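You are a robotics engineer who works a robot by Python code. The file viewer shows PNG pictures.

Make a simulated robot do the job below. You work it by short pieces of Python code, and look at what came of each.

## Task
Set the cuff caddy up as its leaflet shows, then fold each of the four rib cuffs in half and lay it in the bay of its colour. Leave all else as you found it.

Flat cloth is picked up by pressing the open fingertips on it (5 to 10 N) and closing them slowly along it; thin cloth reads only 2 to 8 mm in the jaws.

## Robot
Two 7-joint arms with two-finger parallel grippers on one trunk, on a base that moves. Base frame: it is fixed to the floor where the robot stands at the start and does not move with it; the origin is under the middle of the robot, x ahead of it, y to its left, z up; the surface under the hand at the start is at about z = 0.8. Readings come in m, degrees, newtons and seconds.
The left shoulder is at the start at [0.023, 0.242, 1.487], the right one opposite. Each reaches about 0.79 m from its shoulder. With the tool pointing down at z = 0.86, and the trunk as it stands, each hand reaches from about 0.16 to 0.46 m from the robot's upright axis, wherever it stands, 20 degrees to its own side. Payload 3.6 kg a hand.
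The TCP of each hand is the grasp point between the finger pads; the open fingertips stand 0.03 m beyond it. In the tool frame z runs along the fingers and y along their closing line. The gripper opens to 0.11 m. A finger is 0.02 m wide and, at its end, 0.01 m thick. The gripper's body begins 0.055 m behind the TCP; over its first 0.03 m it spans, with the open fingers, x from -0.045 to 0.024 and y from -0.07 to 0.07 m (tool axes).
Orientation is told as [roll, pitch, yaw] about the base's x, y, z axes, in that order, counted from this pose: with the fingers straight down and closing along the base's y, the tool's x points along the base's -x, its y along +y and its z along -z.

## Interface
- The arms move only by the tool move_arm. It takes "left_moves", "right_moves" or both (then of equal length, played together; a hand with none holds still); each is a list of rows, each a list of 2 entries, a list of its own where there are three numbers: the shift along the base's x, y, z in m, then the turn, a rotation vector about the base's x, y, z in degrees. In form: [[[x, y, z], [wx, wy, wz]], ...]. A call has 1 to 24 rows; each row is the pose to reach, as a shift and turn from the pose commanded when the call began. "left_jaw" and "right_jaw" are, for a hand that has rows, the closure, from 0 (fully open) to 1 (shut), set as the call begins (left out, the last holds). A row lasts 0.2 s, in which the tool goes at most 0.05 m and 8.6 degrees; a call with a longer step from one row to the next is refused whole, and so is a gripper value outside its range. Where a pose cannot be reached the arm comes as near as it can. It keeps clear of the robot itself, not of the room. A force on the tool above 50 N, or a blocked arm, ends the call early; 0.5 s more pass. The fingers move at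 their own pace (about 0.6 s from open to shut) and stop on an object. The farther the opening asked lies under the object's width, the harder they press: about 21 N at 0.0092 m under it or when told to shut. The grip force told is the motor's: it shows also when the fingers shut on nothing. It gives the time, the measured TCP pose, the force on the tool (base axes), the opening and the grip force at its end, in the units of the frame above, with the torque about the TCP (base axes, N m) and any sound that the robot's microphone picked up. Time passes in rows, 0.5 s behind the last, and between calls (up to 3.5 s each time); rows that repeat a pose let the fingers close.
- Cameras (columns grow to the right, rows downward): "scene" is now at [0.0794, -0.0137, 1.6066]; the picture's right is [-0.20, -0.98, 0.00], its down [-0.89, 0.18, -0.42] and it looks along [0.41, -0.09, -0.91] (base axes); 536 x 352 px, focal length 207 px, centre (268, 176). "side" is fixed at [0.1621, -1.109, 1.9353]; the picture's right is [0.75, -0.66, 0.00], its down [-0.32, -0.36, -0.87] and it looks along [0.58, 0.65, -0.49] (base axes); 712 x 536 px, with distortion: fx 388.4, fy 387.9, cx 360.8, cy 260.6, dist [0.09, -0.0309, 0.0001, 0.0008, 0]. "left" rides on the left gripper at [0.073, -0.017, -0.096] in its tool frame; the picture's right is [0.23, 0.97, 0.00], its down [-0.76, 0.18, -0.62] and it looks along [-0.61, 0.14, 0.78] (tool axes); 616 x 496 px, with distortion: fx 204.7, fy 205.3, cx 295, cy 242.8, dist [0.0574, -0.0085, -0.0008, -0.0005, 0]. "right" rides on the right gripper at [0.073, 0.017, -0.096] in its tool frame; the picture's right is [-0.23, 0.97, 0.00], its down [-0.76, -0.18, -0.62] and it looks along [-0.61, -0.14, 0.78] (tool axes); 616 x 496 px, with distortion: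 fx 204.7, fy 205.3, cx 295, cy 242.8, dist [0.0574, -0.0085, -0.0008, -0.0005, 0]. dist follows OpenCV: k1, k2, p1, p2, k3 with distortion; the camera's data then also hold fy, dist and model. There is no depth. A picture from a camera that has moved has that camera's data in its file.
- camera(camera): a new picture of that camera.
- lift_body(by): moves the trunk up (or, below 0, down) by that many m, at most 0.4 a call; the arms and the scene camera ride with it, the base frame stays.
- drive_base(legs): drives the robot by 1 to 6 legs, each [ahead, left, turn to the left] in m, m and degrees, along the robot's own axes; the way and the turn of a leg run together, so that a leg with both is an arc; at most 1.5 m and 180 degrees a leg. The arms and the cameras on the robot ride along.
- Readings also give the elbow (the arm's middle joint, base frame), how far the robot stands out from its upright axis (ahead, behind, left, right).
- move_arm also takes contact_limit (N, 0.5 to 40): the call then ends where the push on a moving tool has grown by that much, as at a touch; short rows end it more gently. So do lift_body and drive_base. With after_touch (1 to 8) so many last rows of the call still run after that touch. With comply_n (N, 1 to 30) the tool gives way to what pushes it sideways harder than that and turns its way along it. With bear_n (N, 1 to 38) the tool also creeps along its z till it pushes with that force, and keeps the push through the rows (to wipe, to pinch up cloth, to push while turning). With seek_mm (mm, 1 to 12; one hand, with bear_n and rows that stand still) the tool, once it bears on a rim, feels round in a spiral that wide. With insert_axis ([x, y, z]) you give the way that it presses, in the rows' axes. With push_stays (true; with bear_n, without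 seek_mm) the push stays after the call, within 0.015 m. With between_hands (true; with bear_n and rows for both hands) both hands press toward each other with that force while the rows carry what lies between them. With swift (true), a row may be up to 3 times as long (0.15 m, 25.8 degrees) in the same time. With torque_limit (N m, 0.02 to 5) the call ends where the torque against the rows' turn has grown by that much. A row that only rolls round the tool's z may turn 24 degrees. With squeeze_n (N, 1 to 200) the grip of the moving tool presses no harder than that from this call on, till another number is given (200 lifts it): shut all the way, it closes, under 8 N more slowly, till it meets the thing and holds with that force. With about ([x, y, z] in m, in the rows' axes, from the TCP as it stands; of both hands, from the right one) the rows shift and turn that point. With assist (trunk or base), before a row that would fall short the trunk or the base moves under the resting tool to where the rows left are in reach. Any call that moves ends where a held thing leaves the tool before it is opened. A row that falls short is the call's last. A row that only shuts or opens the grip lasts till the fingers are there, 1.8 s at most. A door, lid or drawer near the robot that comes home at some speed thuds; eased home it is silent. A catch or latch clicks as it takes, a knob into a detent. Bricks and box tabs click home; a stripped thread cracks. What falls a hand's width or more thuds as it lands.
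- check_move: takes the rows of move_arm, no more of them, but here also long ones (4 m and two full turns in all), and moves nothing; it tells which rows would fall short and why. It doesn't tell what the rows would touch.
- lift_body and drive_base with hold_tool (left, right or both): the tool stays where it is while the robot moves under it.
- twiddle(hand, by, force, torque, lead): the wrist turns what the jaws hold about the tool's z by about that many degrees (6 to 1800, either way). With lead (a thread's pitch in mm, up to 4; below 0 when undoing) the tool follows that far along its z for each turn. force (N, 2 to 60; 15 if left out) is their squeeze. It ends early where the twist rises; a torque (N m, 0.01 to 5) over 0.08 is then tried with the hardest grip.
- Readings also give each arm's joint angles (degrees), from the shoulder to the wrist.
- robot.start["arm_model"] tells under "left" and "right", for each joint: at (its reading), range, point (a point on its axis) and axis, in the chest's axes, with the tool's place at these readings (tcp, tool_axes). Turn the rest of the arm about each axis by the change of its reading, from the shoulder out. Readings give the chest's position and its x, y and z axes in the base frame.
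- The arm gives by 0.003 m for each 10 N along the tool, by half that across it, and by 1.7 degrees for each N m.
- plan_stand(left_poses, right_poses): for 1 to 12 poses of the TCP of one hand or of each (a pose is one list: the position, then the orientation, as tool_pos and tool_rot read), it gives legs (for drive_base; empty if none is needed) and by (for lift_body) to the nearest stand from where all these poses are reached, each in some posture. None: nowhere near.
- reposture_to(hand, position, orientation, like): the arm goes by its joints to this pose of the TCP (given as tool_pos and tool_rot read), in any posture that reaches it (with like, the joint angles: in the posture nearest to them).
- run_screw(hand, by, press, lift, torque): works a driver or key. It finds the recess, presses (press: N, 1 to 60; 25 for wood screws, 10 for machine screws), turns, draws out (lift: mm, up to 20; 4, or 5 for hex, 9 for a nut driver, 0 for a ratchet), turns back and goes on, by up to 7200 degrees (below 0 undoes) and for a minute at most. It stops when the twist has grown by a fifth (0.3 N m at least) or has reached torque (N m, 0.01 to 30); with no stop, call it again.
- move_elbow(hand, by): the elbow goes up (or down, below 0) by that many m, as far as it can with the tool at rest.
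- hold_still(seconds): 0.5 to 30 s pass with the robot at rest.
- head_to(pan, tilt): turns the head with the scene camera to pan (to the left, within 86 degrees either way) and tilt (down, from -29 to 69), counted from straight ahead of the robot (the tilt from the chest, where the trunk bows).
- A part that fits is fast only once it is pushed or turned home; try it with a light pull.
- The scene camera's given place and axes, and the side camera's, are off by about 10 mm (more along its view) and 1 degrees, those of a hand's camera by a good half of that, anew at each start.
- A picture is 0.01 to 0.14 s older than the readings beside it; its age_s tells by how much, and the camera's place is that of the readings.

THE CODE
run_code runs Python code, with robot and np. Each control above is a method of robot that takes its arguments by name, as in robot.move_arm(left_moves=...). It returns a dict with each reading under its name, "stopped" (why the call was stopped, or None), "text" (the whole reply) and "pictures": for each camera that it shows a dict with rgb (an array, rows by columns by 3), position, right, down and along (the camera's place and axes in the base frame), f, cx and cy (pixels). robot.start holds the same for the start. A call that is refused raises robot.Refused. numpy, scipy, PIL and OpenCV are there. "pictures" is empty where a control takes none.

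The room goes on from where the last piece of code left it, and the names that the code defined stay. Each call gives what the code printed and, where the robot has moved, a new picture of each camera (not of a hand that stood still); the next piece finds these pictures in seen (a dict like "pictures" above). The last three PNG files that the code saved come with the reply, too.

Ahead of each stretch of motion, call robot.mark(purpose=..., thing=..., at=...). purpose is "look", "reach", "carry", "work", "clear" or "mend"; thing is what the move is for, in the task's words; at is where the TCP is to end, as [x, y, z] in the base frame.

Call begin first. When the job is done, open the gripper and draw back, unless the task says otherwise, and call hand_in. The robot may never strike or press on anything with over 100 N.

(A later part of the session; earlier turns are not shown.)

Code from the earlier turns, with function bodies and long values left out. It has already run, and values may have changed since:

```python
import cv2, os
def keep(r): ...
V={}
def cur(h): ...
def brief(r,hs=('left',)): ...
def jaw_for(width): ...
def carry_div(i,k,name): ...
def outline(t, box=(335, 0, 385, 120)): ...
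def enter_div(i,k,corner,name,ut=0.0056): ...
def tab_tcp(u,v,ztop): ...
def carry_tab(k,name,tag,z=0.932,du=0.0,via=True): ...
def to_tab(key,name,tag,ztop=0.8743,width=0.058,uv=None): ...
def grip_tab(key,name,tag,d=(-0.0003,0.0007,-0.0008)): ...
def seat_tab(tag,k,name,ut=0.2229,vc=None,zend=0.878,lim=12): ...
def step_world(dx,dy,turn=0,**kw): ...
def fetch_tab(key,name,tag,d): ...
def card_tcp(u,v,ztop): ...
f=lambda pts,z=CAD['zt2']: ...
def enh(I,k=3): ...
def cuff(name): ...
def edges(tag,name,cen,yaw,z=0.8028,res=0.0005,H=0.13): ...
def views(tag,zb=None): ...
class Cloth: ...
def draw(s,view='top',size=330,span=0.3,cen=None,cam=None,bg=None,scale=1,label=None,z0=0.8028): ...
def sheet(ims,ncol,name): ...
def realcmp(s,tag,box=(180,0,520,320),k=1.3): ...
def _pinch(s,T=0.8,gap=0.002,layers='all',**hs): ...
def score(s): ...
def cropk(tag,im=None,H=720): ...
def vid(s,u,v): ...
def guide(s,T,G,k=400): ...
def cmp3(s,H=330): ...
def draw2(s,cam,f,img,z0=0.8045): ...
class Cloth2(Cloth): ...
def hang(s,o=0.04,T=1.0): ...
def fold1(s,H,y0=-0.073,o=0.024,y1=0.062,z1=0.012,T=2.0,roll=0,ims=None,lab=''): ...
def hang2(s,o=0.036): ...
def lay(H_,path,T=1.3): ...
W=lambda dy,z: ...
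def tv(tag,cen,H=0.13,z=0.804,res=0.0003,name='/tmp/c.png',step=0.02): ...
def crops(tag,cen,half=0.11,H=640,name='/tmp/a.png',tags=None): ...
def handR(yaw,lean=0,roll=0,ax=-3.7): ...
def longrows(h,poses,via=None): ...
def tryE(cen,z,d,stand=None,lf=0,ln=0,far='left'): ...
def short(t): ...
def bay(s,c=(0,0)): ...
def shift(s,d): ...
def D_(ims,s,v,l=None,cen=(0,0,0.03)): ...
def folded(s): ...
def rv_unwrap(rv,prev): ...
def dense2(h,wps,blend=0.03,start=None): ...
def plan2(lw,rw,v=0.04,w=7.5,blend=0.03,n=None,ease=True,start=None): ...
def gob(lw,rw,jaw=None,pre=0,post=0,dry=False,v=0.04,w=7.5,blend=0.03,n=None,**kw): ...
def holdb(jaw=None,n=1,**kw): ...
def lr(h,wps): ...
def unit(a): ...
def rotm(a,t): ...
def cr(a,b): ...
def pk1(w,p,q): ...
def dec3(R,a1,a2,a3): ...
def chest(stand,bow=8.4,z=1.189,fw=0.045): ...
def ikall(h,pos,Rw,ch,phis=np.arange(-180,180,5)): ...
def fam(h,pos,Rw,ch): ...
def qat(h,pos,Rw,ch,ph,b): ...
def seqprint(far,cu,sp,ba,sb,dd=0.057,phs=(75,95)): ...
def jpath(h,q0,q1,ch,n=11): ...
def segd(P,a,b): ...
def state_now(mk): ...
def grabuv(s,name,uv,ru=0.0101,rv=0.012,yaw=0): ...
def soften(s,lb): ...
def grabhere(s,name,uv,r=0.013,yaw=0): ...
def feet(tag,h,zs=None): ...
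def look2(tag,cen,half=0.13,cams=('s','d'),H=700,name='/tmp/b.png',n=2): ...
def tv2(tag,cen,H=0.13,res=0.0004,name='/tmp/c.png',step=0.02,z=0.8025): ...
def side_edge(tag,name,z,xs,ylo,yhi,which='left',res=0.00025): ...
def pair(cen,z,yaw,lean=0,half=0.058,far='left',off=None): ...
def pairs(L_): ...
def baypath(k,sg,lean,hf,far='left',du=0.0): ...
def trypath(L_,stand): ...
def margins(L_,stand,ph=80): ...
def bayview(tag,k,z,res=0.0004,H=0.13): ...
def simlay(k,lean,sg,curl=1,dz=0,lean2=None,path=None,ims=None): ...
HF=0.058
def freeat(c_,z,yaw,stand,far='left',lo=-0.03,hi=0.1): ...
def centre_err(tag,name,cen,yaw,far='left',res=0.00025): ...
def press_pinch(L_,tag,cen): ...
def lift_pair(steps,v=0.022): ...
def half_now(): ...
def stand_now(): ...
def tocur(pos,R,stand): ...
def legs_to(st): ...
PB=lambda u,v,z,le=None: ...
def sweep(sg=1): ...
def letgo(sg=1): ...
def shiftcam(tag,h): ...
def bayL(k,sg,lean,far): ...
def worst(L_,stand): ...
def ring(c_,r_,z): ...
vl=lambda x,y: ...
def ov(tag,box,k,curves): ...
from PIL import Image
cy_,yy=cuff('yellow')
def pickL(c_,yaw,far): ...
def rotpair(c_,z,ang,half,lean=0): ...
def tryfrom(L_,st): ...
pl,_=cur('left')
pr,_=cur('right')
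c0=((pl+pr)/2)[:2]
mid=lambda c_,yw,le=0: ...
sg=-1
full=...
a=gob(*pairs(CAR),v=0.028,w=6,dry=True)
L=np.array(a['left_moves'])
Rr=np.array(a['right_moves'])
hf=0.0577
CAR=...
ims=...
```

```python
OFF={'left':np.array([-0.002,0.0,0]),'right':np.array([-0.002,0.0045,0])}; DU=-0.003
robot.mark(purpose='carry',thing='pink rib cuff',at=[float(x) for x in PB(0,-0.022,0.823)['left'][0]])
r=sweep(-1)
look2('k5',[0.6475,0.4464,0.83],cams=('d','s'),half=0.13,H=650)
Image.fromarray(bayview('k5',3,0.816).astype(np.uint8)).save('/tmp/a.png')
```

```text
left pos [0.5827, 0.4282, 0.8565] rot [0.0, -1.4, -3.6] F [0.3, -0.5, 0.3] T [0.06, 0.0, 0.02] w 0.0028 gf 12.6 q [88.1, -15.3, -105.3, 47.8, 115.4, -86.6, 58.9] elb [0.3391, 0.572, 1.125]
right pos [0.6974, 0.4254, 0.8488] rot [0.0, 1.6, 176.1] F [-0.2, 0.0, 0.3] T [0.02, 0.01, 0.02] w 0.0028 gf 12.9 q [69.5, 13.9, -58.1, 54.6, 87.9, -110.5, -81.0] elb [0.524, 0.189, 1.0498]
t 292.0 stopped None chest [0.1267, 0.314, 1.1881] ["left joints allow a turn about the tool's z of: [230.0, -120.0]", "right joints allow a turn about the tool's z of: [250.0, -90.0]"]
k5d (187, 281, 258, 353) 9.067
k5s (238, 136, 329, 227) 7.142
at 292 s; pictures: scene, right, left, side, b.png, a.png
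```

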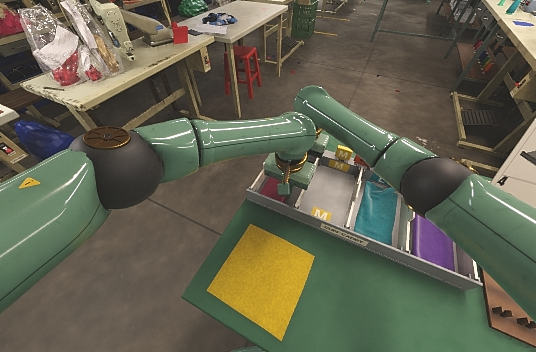

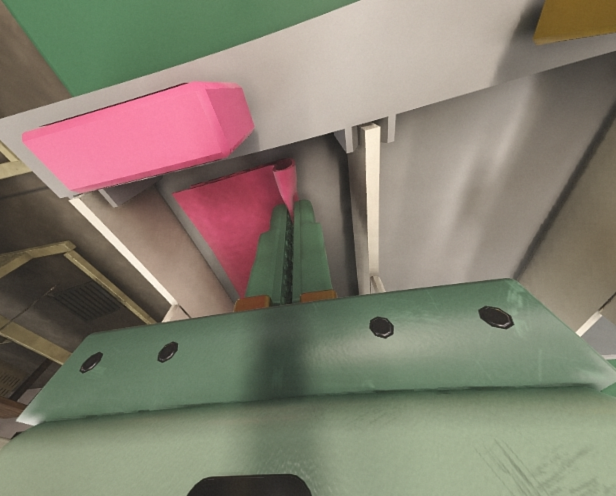

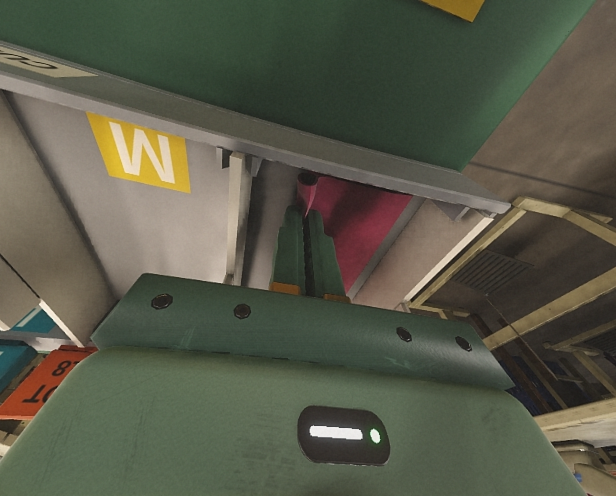

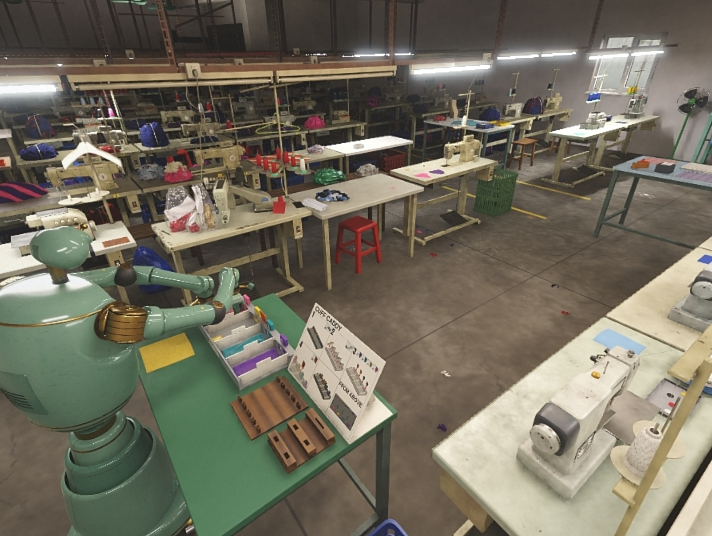

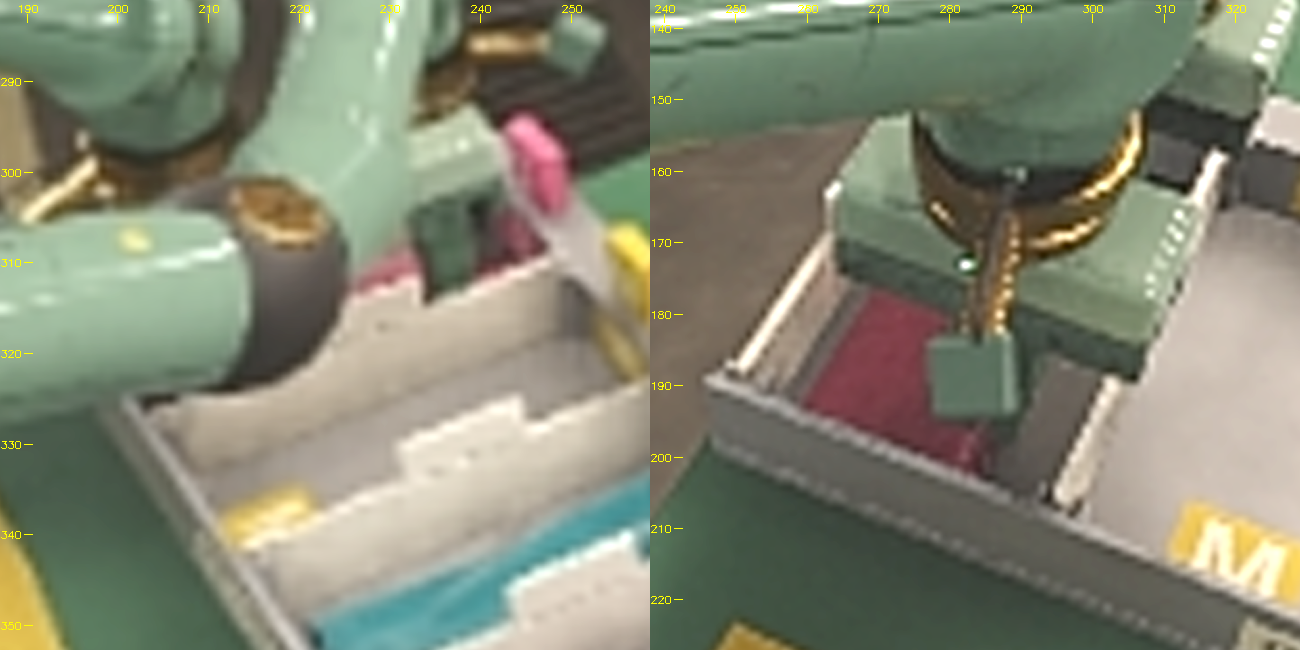

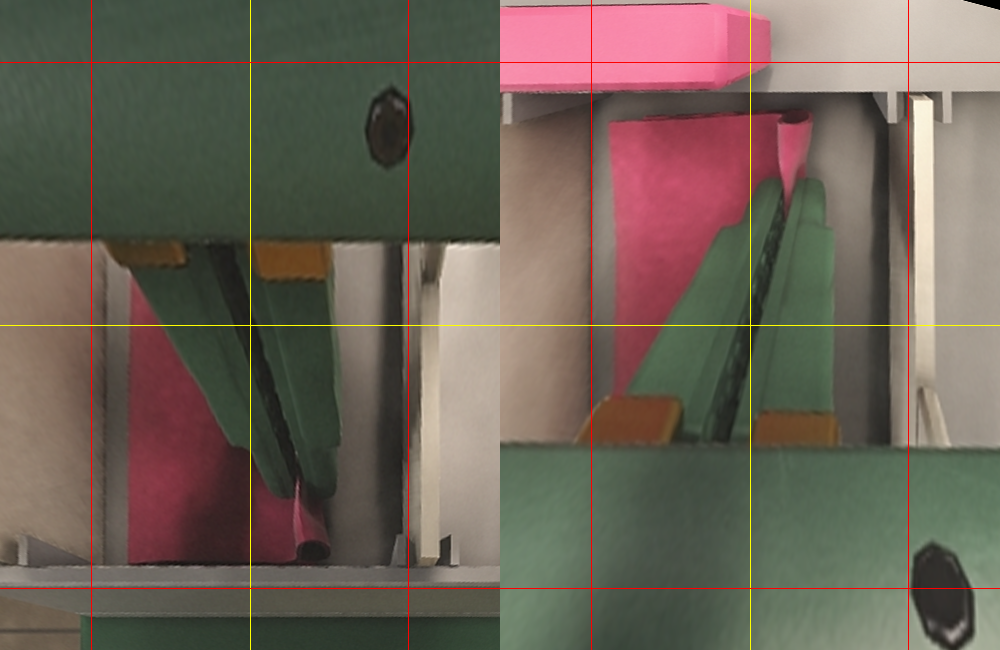

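```python
robot.mark(purpose='clear',thing='pink rib cuff',at=[float(x) for x in PB(-0.01,-0.02,0.912,5)['left'][0]])
r=letgo(-1)
look2('k6',[0.6475,0.4464,0.83],cams=('d','s'),half=0.13,H=650)
Image.fromarray(bayview('k6',3,0.816).astype(np.uint8)).save('/tmp/a.png')
```

```text
left pos [0.5712, 0.431, 0.9451] rot [-0.1, -5.1, -4.0] F [0.4, -0.2, 0.3] T [0.03, 0.06, -0.01] w 0.0127 gf 0.2 q [100.0, -7.6, -102.9, 66.4, 119.6, -89.2, 69.0] elb [0.336, 0.6159, 1.1879]
right pos [0.6863, 0.4288, 0.9379] rot [-0.1, 5.3, 176.1] F [-0.1, 0.2, 0.0] T [-0.03, 0.0, -0.01] w 0.0127 gf 0.0 q [75.4, 18.1, -59.0, 68.9, 99.5, -125.2, -64.3] elb [0.542, 0.173, 1.0811]
t 294.9 stopped None chest [0.1266, 0.314, 1.1886] ["left joints allow a turn about the tool's z of: [250.0, -130.0]", "right joints allow a turn about the tool's z of: [240.0, -110.0]"]
k6d (187, 281, 258, 353) 9.067
k6s (238, 136, 329, 227) 7.148
at 295 s; pictures: scene, right, left, side, b.png, a.png
```

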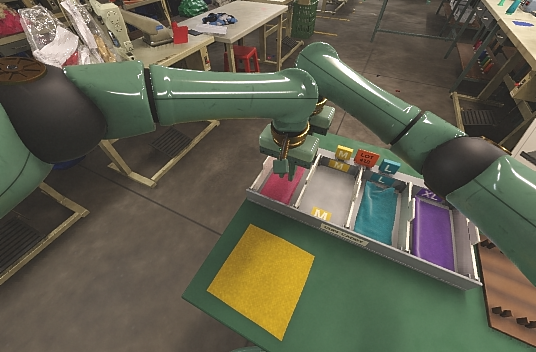

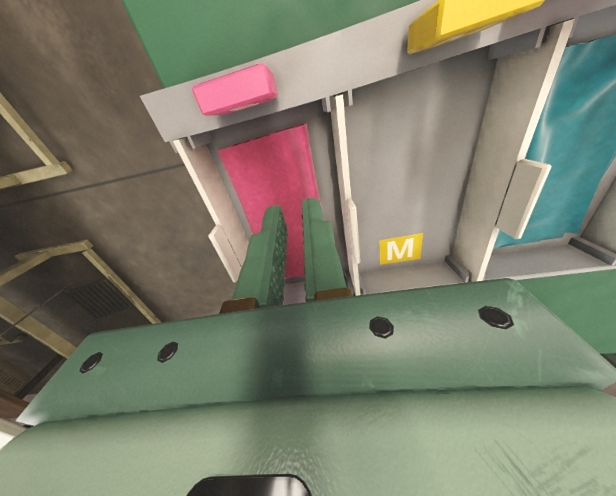

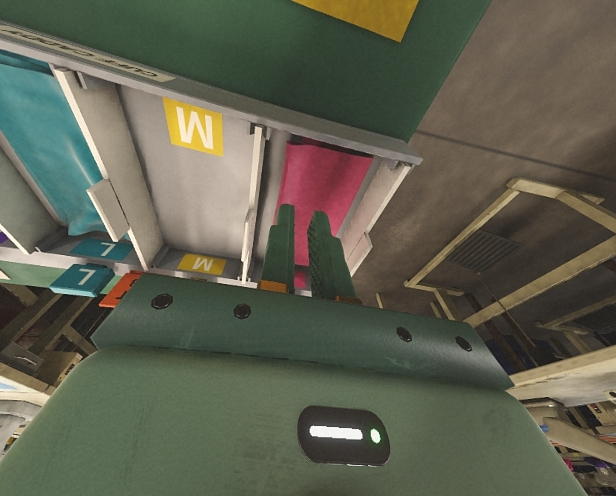

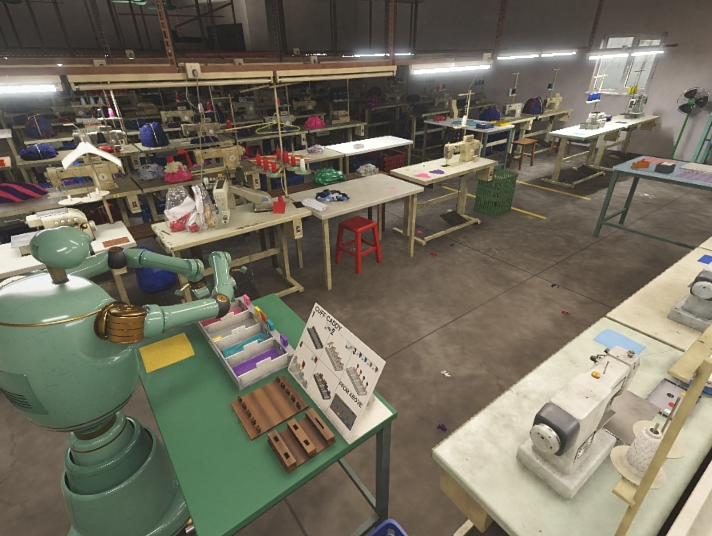

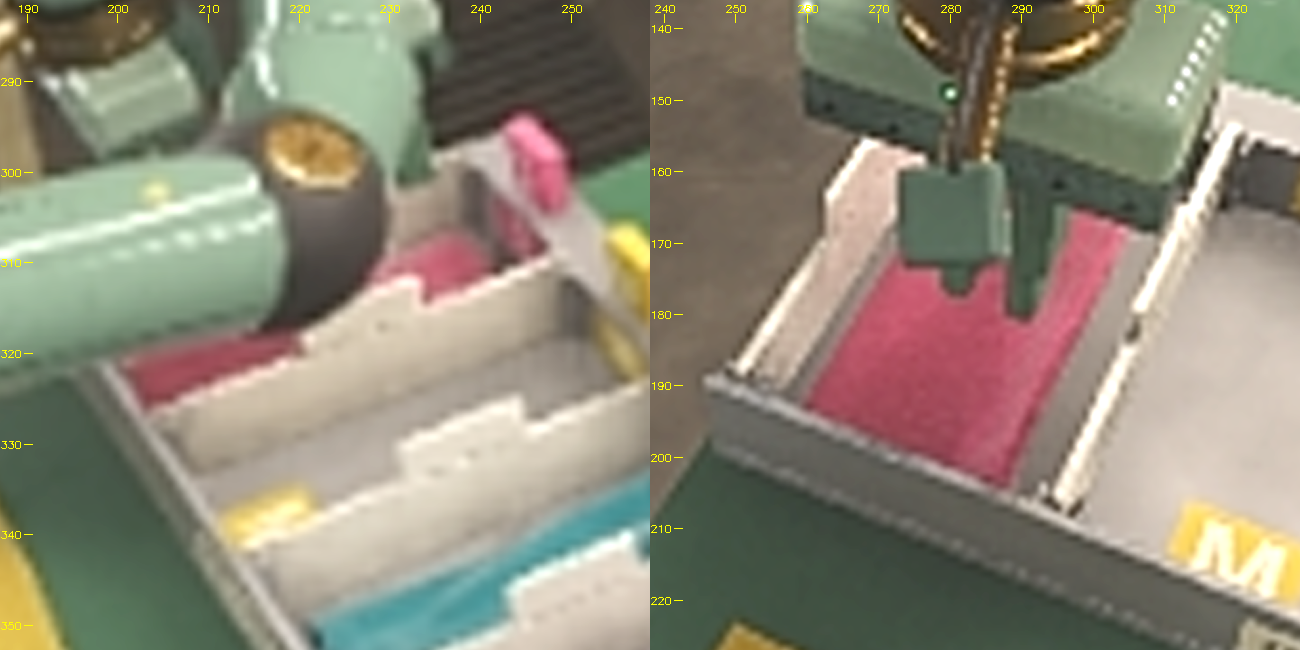

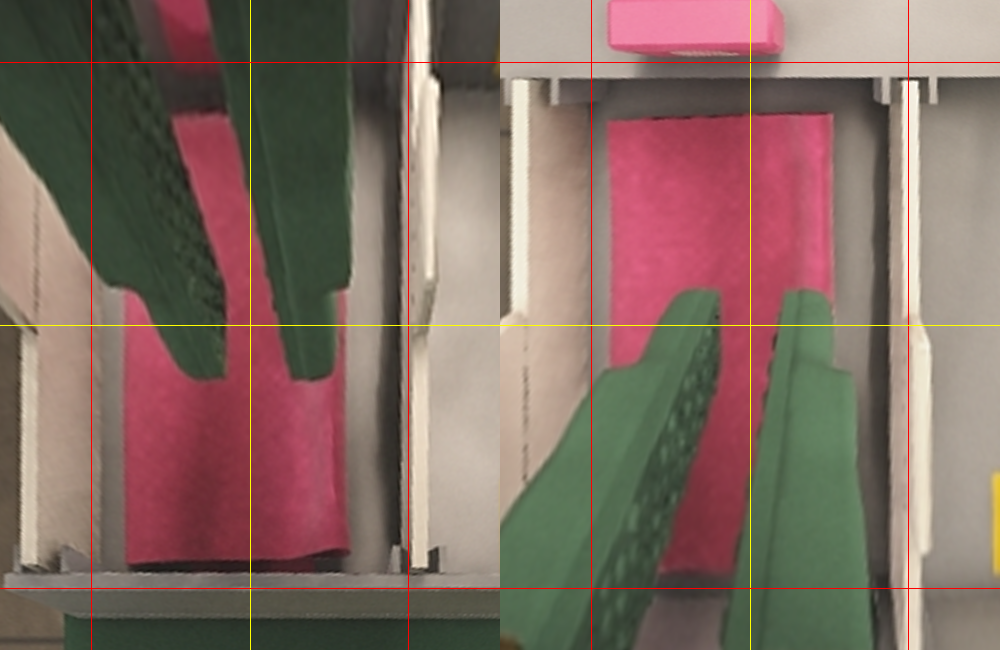

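```python
st=stand_now(); OFF0={'left':np.array([-0.002,0.0,0]),'right':np.array([-0.002,0.004,0])}; OFF=OFF0
e=np.array([np.cos(np.radians(yy)),np.sin(np.radians(yy)),0])
AP=[pair(cy_+0.14*e,0.905,-5,2,HF,'right'),pair(cy_+0.05*e,0.885,yy,0,HF,'right'),pair(cy_+0.005*e,0.845,yy,0,HF,'right'),pair(cy_,0.83,yy,0,HF,'right')]
rest=[pair(cy_,0.802,yy,0,HF,'right'),pair(cy_,0.852,yy,0,HF,'right'),pair(cy_+0.01*e,0.895,yy,0,HF,'right'),pair(cy_+0.04*e,0.945,yy,0,HF,'right')]
print(trypath(AP+rest,st))
for z in (0.802,0.83,0.86,0.9,0.945): print(z,freeat(cy_,z,yy,st,'right'))
for s2 in [st,[0.078,0.28,20],[0.075,0.28,15],[0.07,0.27,15],[0.07,0.25,18],[0.07,0.22,20],[0.06,0.28,12]]:
    for sg in (-1,1):
        L_=bayL(2,sg,1.5,'right'); print(np.round(s2,3),sg,margins(L_,s2),trypath(AP[:1]+[{h:tocur(p[h][0],p[h][1],s2) for h in p} for p in L_],st))
```

```text
l r3, 4, 6, 7, 8 the robot's body 0.02/0.0
0.802 (-0.012, "l r3 the robot's body 0.018/0.0")
0.83 (0.008, "l r3 the robot's body 0.038/0.0 | r r3 the other arm 0.012/0.0")
0.86 (0.021, "l r3 the robot's body 0.051/0.0 | r r3 the other arm 0.024/0.0")
0.9 (0.031, "l r3 the robot's body 0.061/0.0 | r r3 the other arm 0.022/0.0")
0.945 (0.031, "l r3 the robot's body 0.061/0.0 | r r3 the other arm 0.022/0.0")
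[ 0.081  0.291 27.207] -1 l dmax 0.608 dmin 0.518 q2min -99; r dmax 0.514 dmin 0.445 q2min 32 l r4, 5, 6, 7 joint 2 0.033/0.0
[ 0.081  0.291 27.207] 1 l dmax 0.601 dmin 0.532 q2min -99; r dmax 0.522 dmin 0.423 q2min 31 l r3, 4, 5, 6, 7 joint 2 0.064/0.0
[ 0.078  0.28  20.   ] -1 l dmax 0.581 dmin 0.490 q2min -99; r dmax 0.553 dmin 0.485 q2min 16 OK
[ 0.078  0.28  20.   ] 1 l dmax 0.573 dmin 0.504 q2min -99; r dmax 0.560 dmin 0.462 q2min 15 OK
[ 0.075  0.28  15.   ] -1 l dmax 0.564 dmin 0.472 q2min -15; r dmax 0.577 dmin 0.510 q2min 4 OK
[ 0.075  0.28  15.   ] 1 l dmax 0.556 dmin 0.487 q2min -15; r dmax 0.584 dmin 0.487 q2min 4 OK
[ 0.07  0.27 15.  ] -1 l dmax 0.565 dmin 0.473 q2min -13; r dmax 0.587 dmin 0.519 q2min 1 OK
[ 0.07  0.27 15.  ] 1 l dmax 0.556 dmin 0.487 q2min -14; r dmax 0.593 dmin 0.496 q2min -1 OK
[ 0.07  0.25 18.  ] -1 l dmax 0.569 dmin 0.479 q2min -15; r dmax 0.585 dmin 0.518 q2min 3 OK
[ 0.07  0.25 18.  ] 1 l dmax 0.559 dmin 0.491 q2min -15; r dmax 0.591 dmin 0.493 q2min 2 OK
[ 0.07  0.22 20.  ] -1 l dmax 0.566 dmin 0.478 q2min -13; r dmax 0.593 dmin 0.527 q2min -1 OK
[ 0.07  0.22 20.  ] 1 l dmax 0.556 dmin 0.488 q2min -13; r dmax 0.598 dmin 0.501 q2min -3 OK
[ 0.06  0.28 12.  ] -1 l dmax 0.566 dmin 0.474 q2min -12; r dmax 0.603 dmin 0.535 q2min -99 r r3 the other arm 0.01/0.0
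[ 0.06  0.28 12.  ] 1 l dmax 0.557 dmin 0.488 q2min -12; r dmax 0.609 dmin 0.513 q2min -99 l r7 the other arm 0.015/0.0 | r r5, 6 the other arm 0.019/0.0
at 295 s; pictures: scene, side
```

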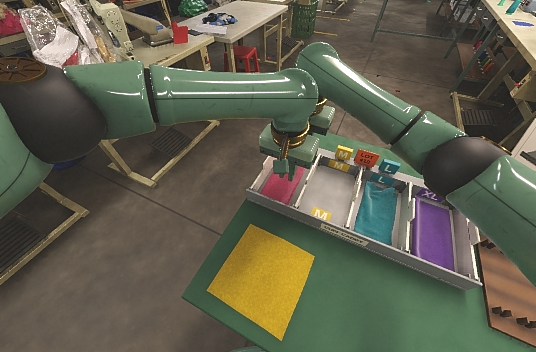

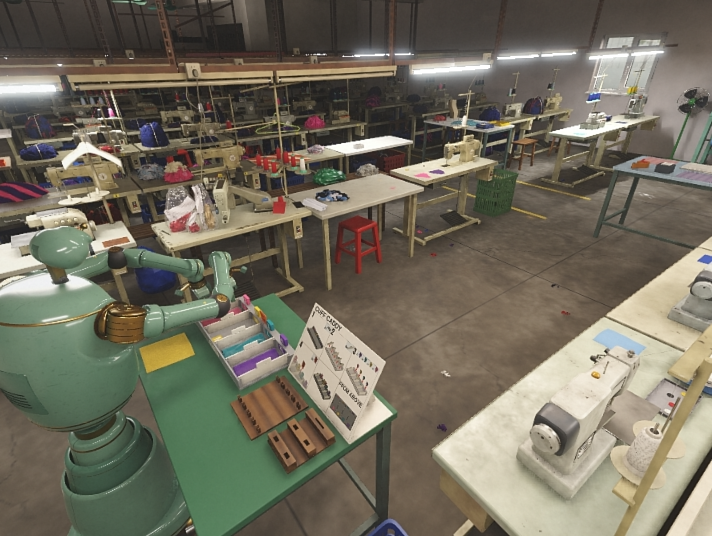

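```python
AP=[pair(cy_+0.14*e,0.905,-5,2,HF,'right'),pair(cy_+0.05*e,0.885,yy,0,HF,'right'),pair(cy_+0.008*e,0.848,yy,0,HF,'right'),pair(cy_,0.83,yy,0,HF,'right')]
rest=[pair(cy_,0.802,yy,0,HF,'right'),pair(cy_,0.852,yy,0,HF,'right'),pair(cy_+0.012*e,0.895,yy,0,HF,'right'),pair(cy_+0.04*e,0.945,yy,0,HF,'right')]
for s2 in [[0.07,0.25,18],[0.075,0.25,18],[0.07,0.235,19],[0.075,0.235,19],[0.075,0.22,20],[0.075,0.22,22],[0.074,0.2,22]]:
    print(s2,'edge %.3f'%(0.235+0.063*s2[1]-s2[0]),'pick',margins(AP+rest,s2),trypath(AP+rest,s2),[freeat(cy_,z,yy,s2,'right')[0] for z in (0.802,0.83,0.86,0.9,0.945)])
    for sg in (-1,1):
        L_=bayL(2,sg,1.5,'right'); print('    ',sg,margins(L_,s2),trypath(AP[:1]+L_,s2))
```

```text
[0.07, 0.25, 18] edge 0.181 pick l dmax 0.406 dmin 0.291 q2min 18; r dmax 0.506 dmin 0.442 q2min 6 OK [-0.03, -0.03, -0.03, -0.015, -0.014]
     -1 l dmax 0.569 dmin 0.479 q2min -15; r dmax 0.585 dmin 0.518 q2min 3 OK
     1 l dmax 0.559 dmin 0.491 q2min -15; r dmax 0.591 dmin 0.493 q2min 2 OK
[0.075, 0.25, 18] edge 0.176 pick l dmax 0.401 dmin 0.286 q2min 18; r dmax 0.502 dmin 0.439 q2min 6 OK [-0.03, -0.03, -0.022, -0.008, -0.008]
     -1 l dmax 0.564 dmin 0.474 q2min -14; r dmax 0.581 dmin 0.513 q2min 4 OK
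     1 l dmax 0.555 dmin 0.486 q2min -14; r dmax 0.587 dmin 0.489 q2min 3 OK
[0.07, 0.235, 19] edge 0.180 pick l dmax 0.407 dmin 0.291 q2min 19; r dmax 0.512 dmin 0.450 q2min 5 OK [-0.03, -0.03, -0.03, -0.03, -0.03]
     -1 l dmax 0.567 dmin 0.478 q2min -14; r dmax 0.589 dmin 0.522 q2min 1 OK
     1 l dmax 0.558 dmin 0.489 q2min -14; r dmax 0.594 dmin 0.497 q2min -0 OK
[0.075, 0.235, 19] edge 0.175 pick l dmax 0.402 dmin 0.286 q2min 20; r dmax 0.509 dmin 0.448 q2min 4 OK [-0.03, -0.03, -0.03, -0.03, -0.025]
     -1 l dmax 0.563 dmin 0.473 q2min -13; r dmax 0.585 dmin 0.518 q2min 2 OK
     1 l dmax 0.553 dmin 0.484 q2min -13; r dmax 0.590 dmin 0.493 q2min 1 OK
[0.075, 0.22, 20] edge 0.174 pick l dmax 0.403 dmin 0.287 q2min 21; r dmax 0.515 dmin 0.457 q2min 3 OK [-0.03, -0.03, -0.03, -0.03, -0.025]
     -1 l dmax 0.561 dmin 0.473 q2min -12; r dmax 0.589 dmin 0.523 q2min 0 OK
     1 l dmax 0.552 dmin 0.483 q2min -12; r dmax 0.594 dmin 0.497 q2min -1 OK
[0.075, 0.22, 22] edge 0.174 pick l dmax 0.412 dmin 0.296 q2min 18; r dmax 0.507 dmin 0.449 q2min 6 OK [-0.03, -0.03, -0.03, -0.03, -0.03]
     -1 l dmax 0.569 dmin 0.482 q2min -16; r dmax 0.580 dmin 0.514 q2min 6 OK
     1 l dmax 0.559 dmin 0.491 q2min -16; r dmax 0.586 dmin 0.488 q2min 5 OK
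[0.074, 0.2, 22] edge 0.174 pick l dmax 0.410 dmin 0.294 q2min 21; r dmax 0.522 dmin 0.466 q2min 2 OK [-0.03, -0.03, -0.03, -0.03, -0.03]
     -1 l dmax 0.564 dmin 0.478 q2min -12; r dmax 0.593 dmin 0.528 q2min -1 OK
     1 l dmax 0.555 dmin 0.486 q2min -13; r dmax 0.598 dmin 0.501 q2min -3 OK
at 295 s; pictures: scene, side
```

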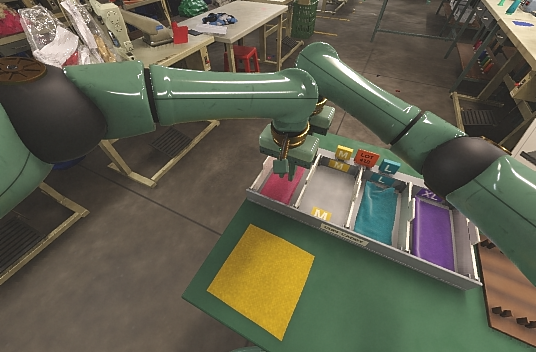

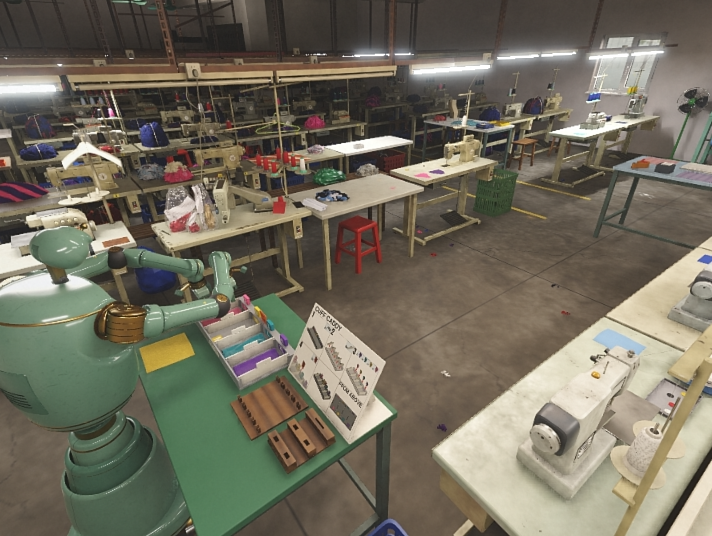

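```python
A1=[pair(cy_+0.16*e+[0,0.015,0],0.908,-5,3,0.059,'right'),pair(cy_+0.06*e,0.888,yy,0,0.059,'right')]
robot.mark(purpose='reach',thing='yellow rib cuff',at=[float(x) for x in AP[-1]['left'][0]])
r=gob(*pairs(A1),jaw=jaw_for(0.04),v=0.04)
s2=[0.076,0.238,20]; lg=legs_to(s2); print(lg)
r=keep(robot.drive_base(legs=lg,hold_tool='both')); brief(r,('left','right')); print(stand_now())
if r['stopped'] is None:
    r=gob(*pairs([pair(cy_+0.012*e,0.856,yy,0,HF,'right'),pair(cy_,0.83,yy,0,HF,'right')]),v=0.03)
    look2('y0',[cy_[0],cy_[1],0.81]); ee=centre_err('y0','yellow',cy_,yy,'right'); tv2('y0',cy_)
```

```text
left pos [0.3787, 0.4115, 0.9213] rot [0.2, -0.3, -6.1] F [0.3, -0.3, 0.3] T [0.04, 0.05, 0.01] w 0.0397 gf 0.0 q [105.8, 3.6, -110.3, 114.5, 111.6, -81.8, 100.2] elb [0.3141, 0.6731, 1.2161]
right pos [0.496, 0.4023, 0.9141] rot [-0.1, 0.2, 173.9] F [0.3, 0.2, 0.4] T [-0.02, 0.04, 0.0] w 0.0397 gf 0.0 q [70.1, 27.6, -72.3, 111.0, 112.8, -127.4, -24.3] elb [0.5391, 0.12, 1.0559]
t 296.7 stopped None chest [0.1266, 0.314, 1.1884] ["left joints allow a turn about the tool's z of: [300.0, -110.0]", "right joints allow a turn about the tool's z of: [210.0, -160.0]"]
[[-0.02591683905856151, -0.04620283938869724, -7.210077463691988]]
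left pos [0.3783, 0.4114, 0.9217] rot [0.5, -0.1, -6.3] F [0.2, -0.3, 0.2] T [0.04, 0.03, 0.0] w 0.0397 gf 0.0 q [108.0, 20.0, -114.4, 123.5, 108.6, -80.4, 99.0] elb [0.3131, 0.669, 1.2241]
right pos [0.4957, 0.4028, 0.9139] rot [0.3, 0.0, 173.9] F [-0.2, 0.3, 0.3] T [-0.04, -0.02, 0.0] w 0.0397 gf 0.1 q [72.5, 7.9, -72.9, 90.4, 109.8, -128.4, -32.2] elb [0.498, 0.1179, 1.0561]
t 298.7 stopped None chest [0.1237, 0.2554, 1.1883] []
[np.float64(0.07579164326198048), np.float64(0.2379131662482124), np.float64(20.052381381112724)]
left pos [0.3208, 0.4182, 0.8628] rot [-0.2, 0.1, -6.3] F [0.2, -0.3, 0.1] T [0.05, 0.03, 0.0] w 0.0397 gf 0.1 q [100.0, 21.8, -121.5, 131.2, 91.7, -78.0, 109.1] elb [0.3081, 0.6789, 1.179]
right pos [0.4362, 0.4087, 0.8557] rot [0.3, 0.0, 174.0] F [0.2, 0.0, 0.3] T [0.0, 0.03, 0.0] w 0.0397 gf 0.1 q [64.7, 5.6, -78.2, 94.1, 99.5, -123.3, -28.8] elb [0.4731, 0.1237, 1.017]
t 300.4 stopped None chest [0.1238, 0.2557, 1.1883] ["left joints allow a turn about the tool's z of: [280.0, -60.0]", "right joints allow a turn about the tool's z of: [200.0, -150.0]"]
y0s (144, 206, 287, 348) 4.913
y0d (124, 311, 206, 392) 8.586
left left edge [0.0895 0.0895 0.0895 0.0892 0.0892 0.0892 0.089  0.089  0.089 ] right edge [-0.0895 -0.0893 -0.089  -0.089  -0.089  -0.0888 -0.0888 -0.0888 -0.0885] end [-0.0918 -0.0915 -0.092  -0.0918]
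right left edge [0.093  0.093  0.0932 0.093  0.0932 0.0932 0.0935 0.0935 0.0935] right edge [-0.0903 -0.09   -0.0898 -0.0895 -0.0893 -0.089  -0.089  -0.0888 -0.0885] end [0.0845 0.0848 0.084  0.0838]
{'left': array([-0.0018,  0.0001,  0.1783]), 'right': array([-0.0057,  0.002 ,  0.1825])}
at 300 s; pictures: scene, right, left, side, b.png, c.png
```

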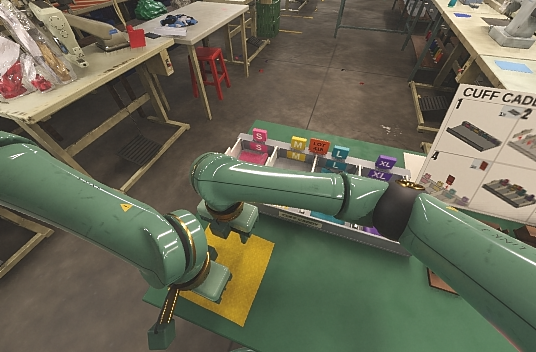

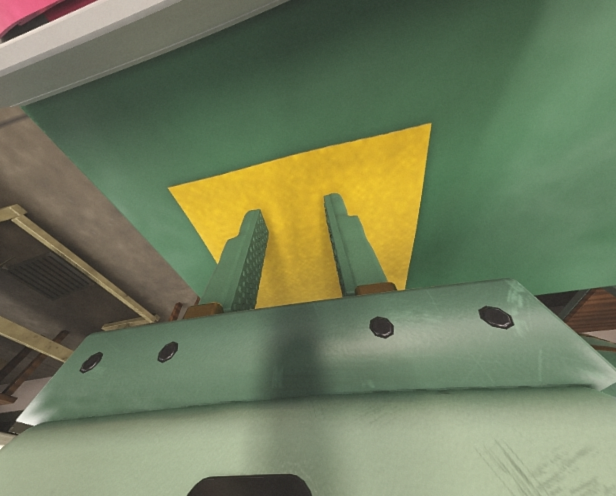

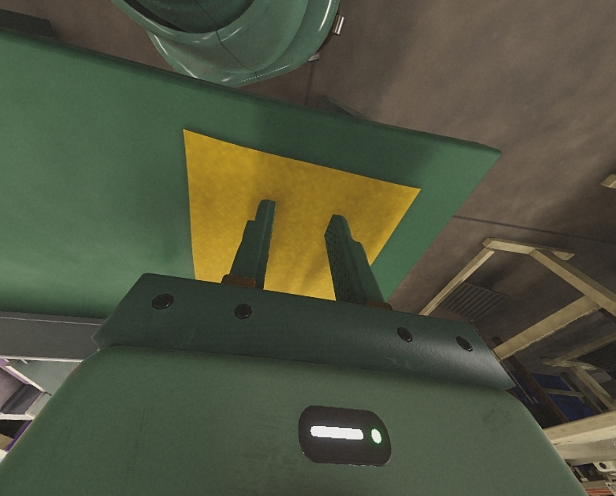

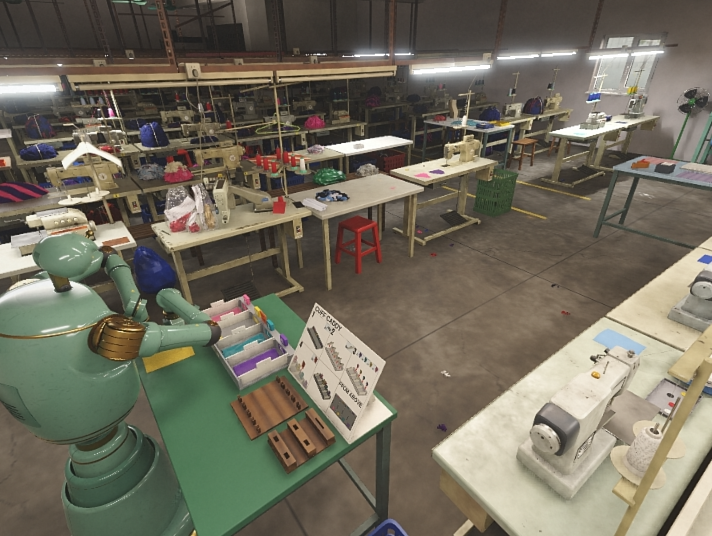

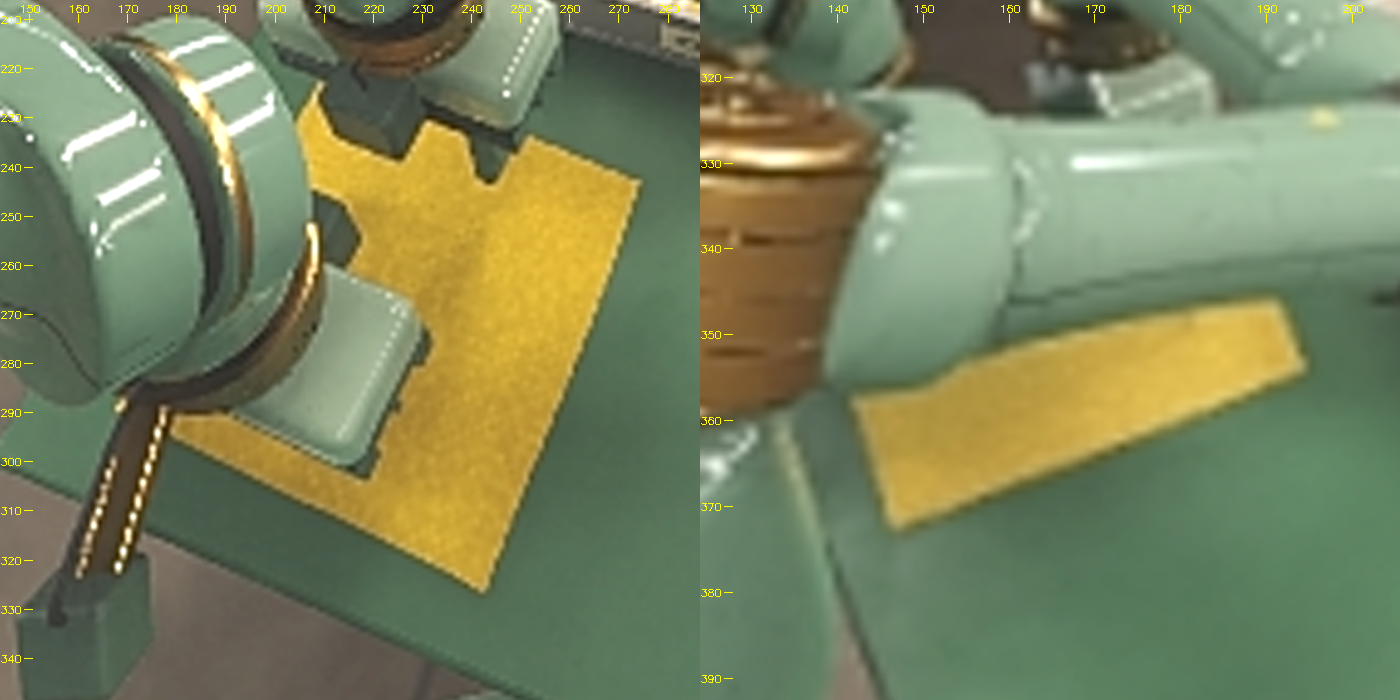

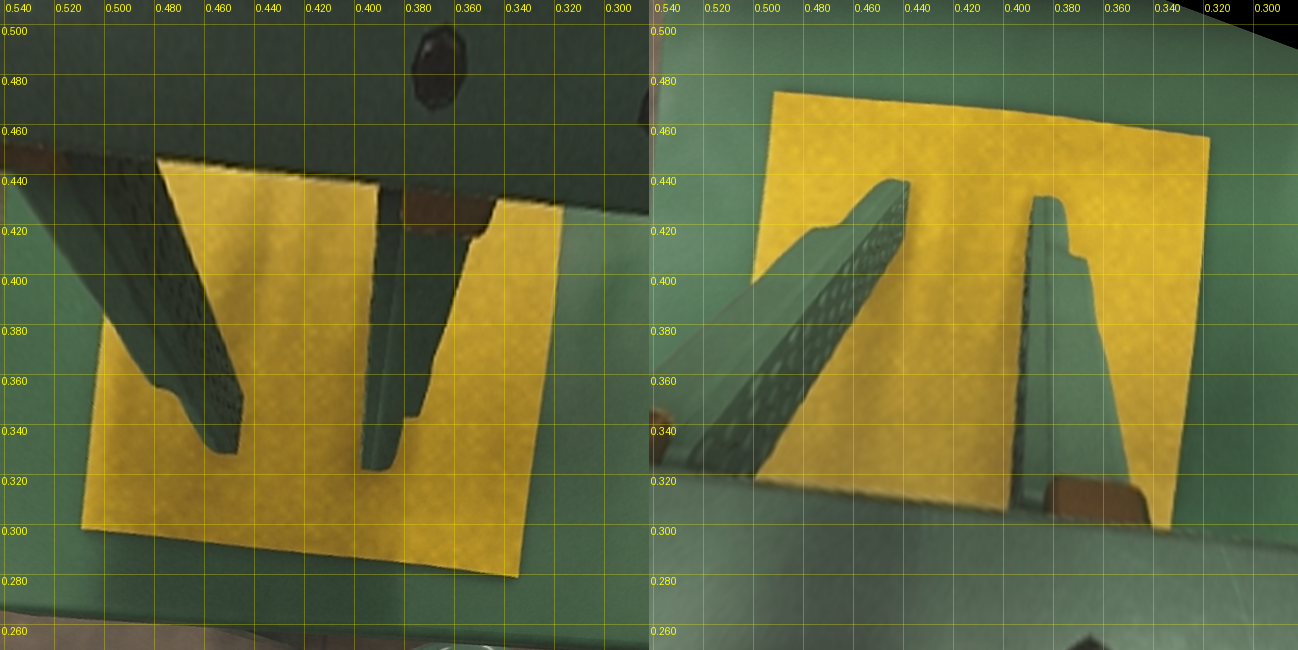

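```python
DZ={'left':0.0025,'right':-0.003}; OFF={'left':np.array([-0.0025,0.0004,0]),'right':np.array([-0.004,0.0023,0])}
L_=[pair(cy_,0.811,yy,0,HF,'right'),pair(cy_,0.8045,yy,0,HF,'right')]
robot.mark(purpose='reach',thing='yellow rib cuff',at=[float(x) for x in L_[-1]['left'][0]])
press_pinch(L_,'y1',cy_)
```

```text
left pos [0.3199, 0.4178, 0.8369] rot [0.4, -0.1, -6.3] F [0.0, -0.2, -0.1] T [0.03, 0.0, 0.01] w 0.0397 gf 0.1 q [96.3, 20.7, -123.4, 128.8, 87.2, -77.8, 109.8] elb [0.3102, 0.6738, 1.158]
right pos [0.4333, 0.407, 0.8317] rot [-0.2, 0.3, 173.6] F [0.2, -0.3, 0.7] T [0.04, 0.02, 0.0] w 0.0397 gf 0.0 q [60.7, 5.6, -77.8, 93.0, 94.0, -121.4, -31.4] elb [0.462, 0.1198, 0.9988]
t 301.5 stopped None chest [0.124, 0.2556, 1.188] ["left joints allow a turn about the tool's z of: [280.0, -60.0]", "right joints allow a turn about the tool's z of: [200.0, -140.0]"]
left pos [0.3195, 0.4182, 0.834] rot [0.2, -0.2, -6.2] F [1.1, 1.7, 8.0] T [0.04, -0.03, 0.01] w 0.0397 gf 0.1 q [95.7, 21.0, -123.6, 128.4, 86.5, -77.5, 109.5] elb [0.3091, 0.6751, 1.155]
right pos [0.433, 0.4074, 0.8292] rot [-0.1, 0.3, 173.6] F [-0.4, -1.6, 7.5] T [-0.11, 0.08, 0.0] w 0.0397 gf 0.2 q [60.5, 5.4, -77.8, 92.5, 93.5, -121.1, -31.9] elb [0.4611, 0.1199, 0.9982]
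t 302.4 stopped None chest [0.1232, 0.2555, 1.1882] ['left_mean force: [0.69, 0.67, 3.52]', 'right_mean force: [-0.2, -1.03, 4.9]', "left joints allow a turn about the tool's z of: [280.0, -60.0]", "right joints allow a turn about the tool's z of: [200.0, -140.0]"]
left pos [0.3194, 0.4174, 0.834] rot [0.1, -0.2, -6.3] F [0.1, -1.4, 6.7] T [-0.03, -0.01, 0.0] w 0.0028 gf 12.5 q [95.7, 21.0, -123.5, 128.5, 86.5, -77.3, 109.3] elb [0.3091, 0.676, 1.1551]
right pos [0.4334, 0.4071, 0.8292] rot [-0.2, 0.3, 173.3] F [-0.8, -1.2, 6.5] T [-0.07, 0.02, 0.0] w 0.0028 gf 13.3 q [60.5, 5.5, -77.8, 92.6, 93.4, -120.9, -31.7] elb [0.4611, 0.1199, 0.9982]
t 305.1 stopped None chest [0.1233, 0.2552, 1.188] ['left_mean force: [0.04, -1.23, 7.07]', 'right_mean force: [-0.68, -0.92, 6.97]', "left joints allow a turn about the tool's z of: [280.0, -60.0]", "right joints allow a turn about the tool's z of: [200.0, -140.0]"]
y1s (144, 206, 287, 348) 4.919
y1d (124, 311, 206, 392) 8.586
at 305 s; pictures: scene, right, left, side, b.png, c.png
```

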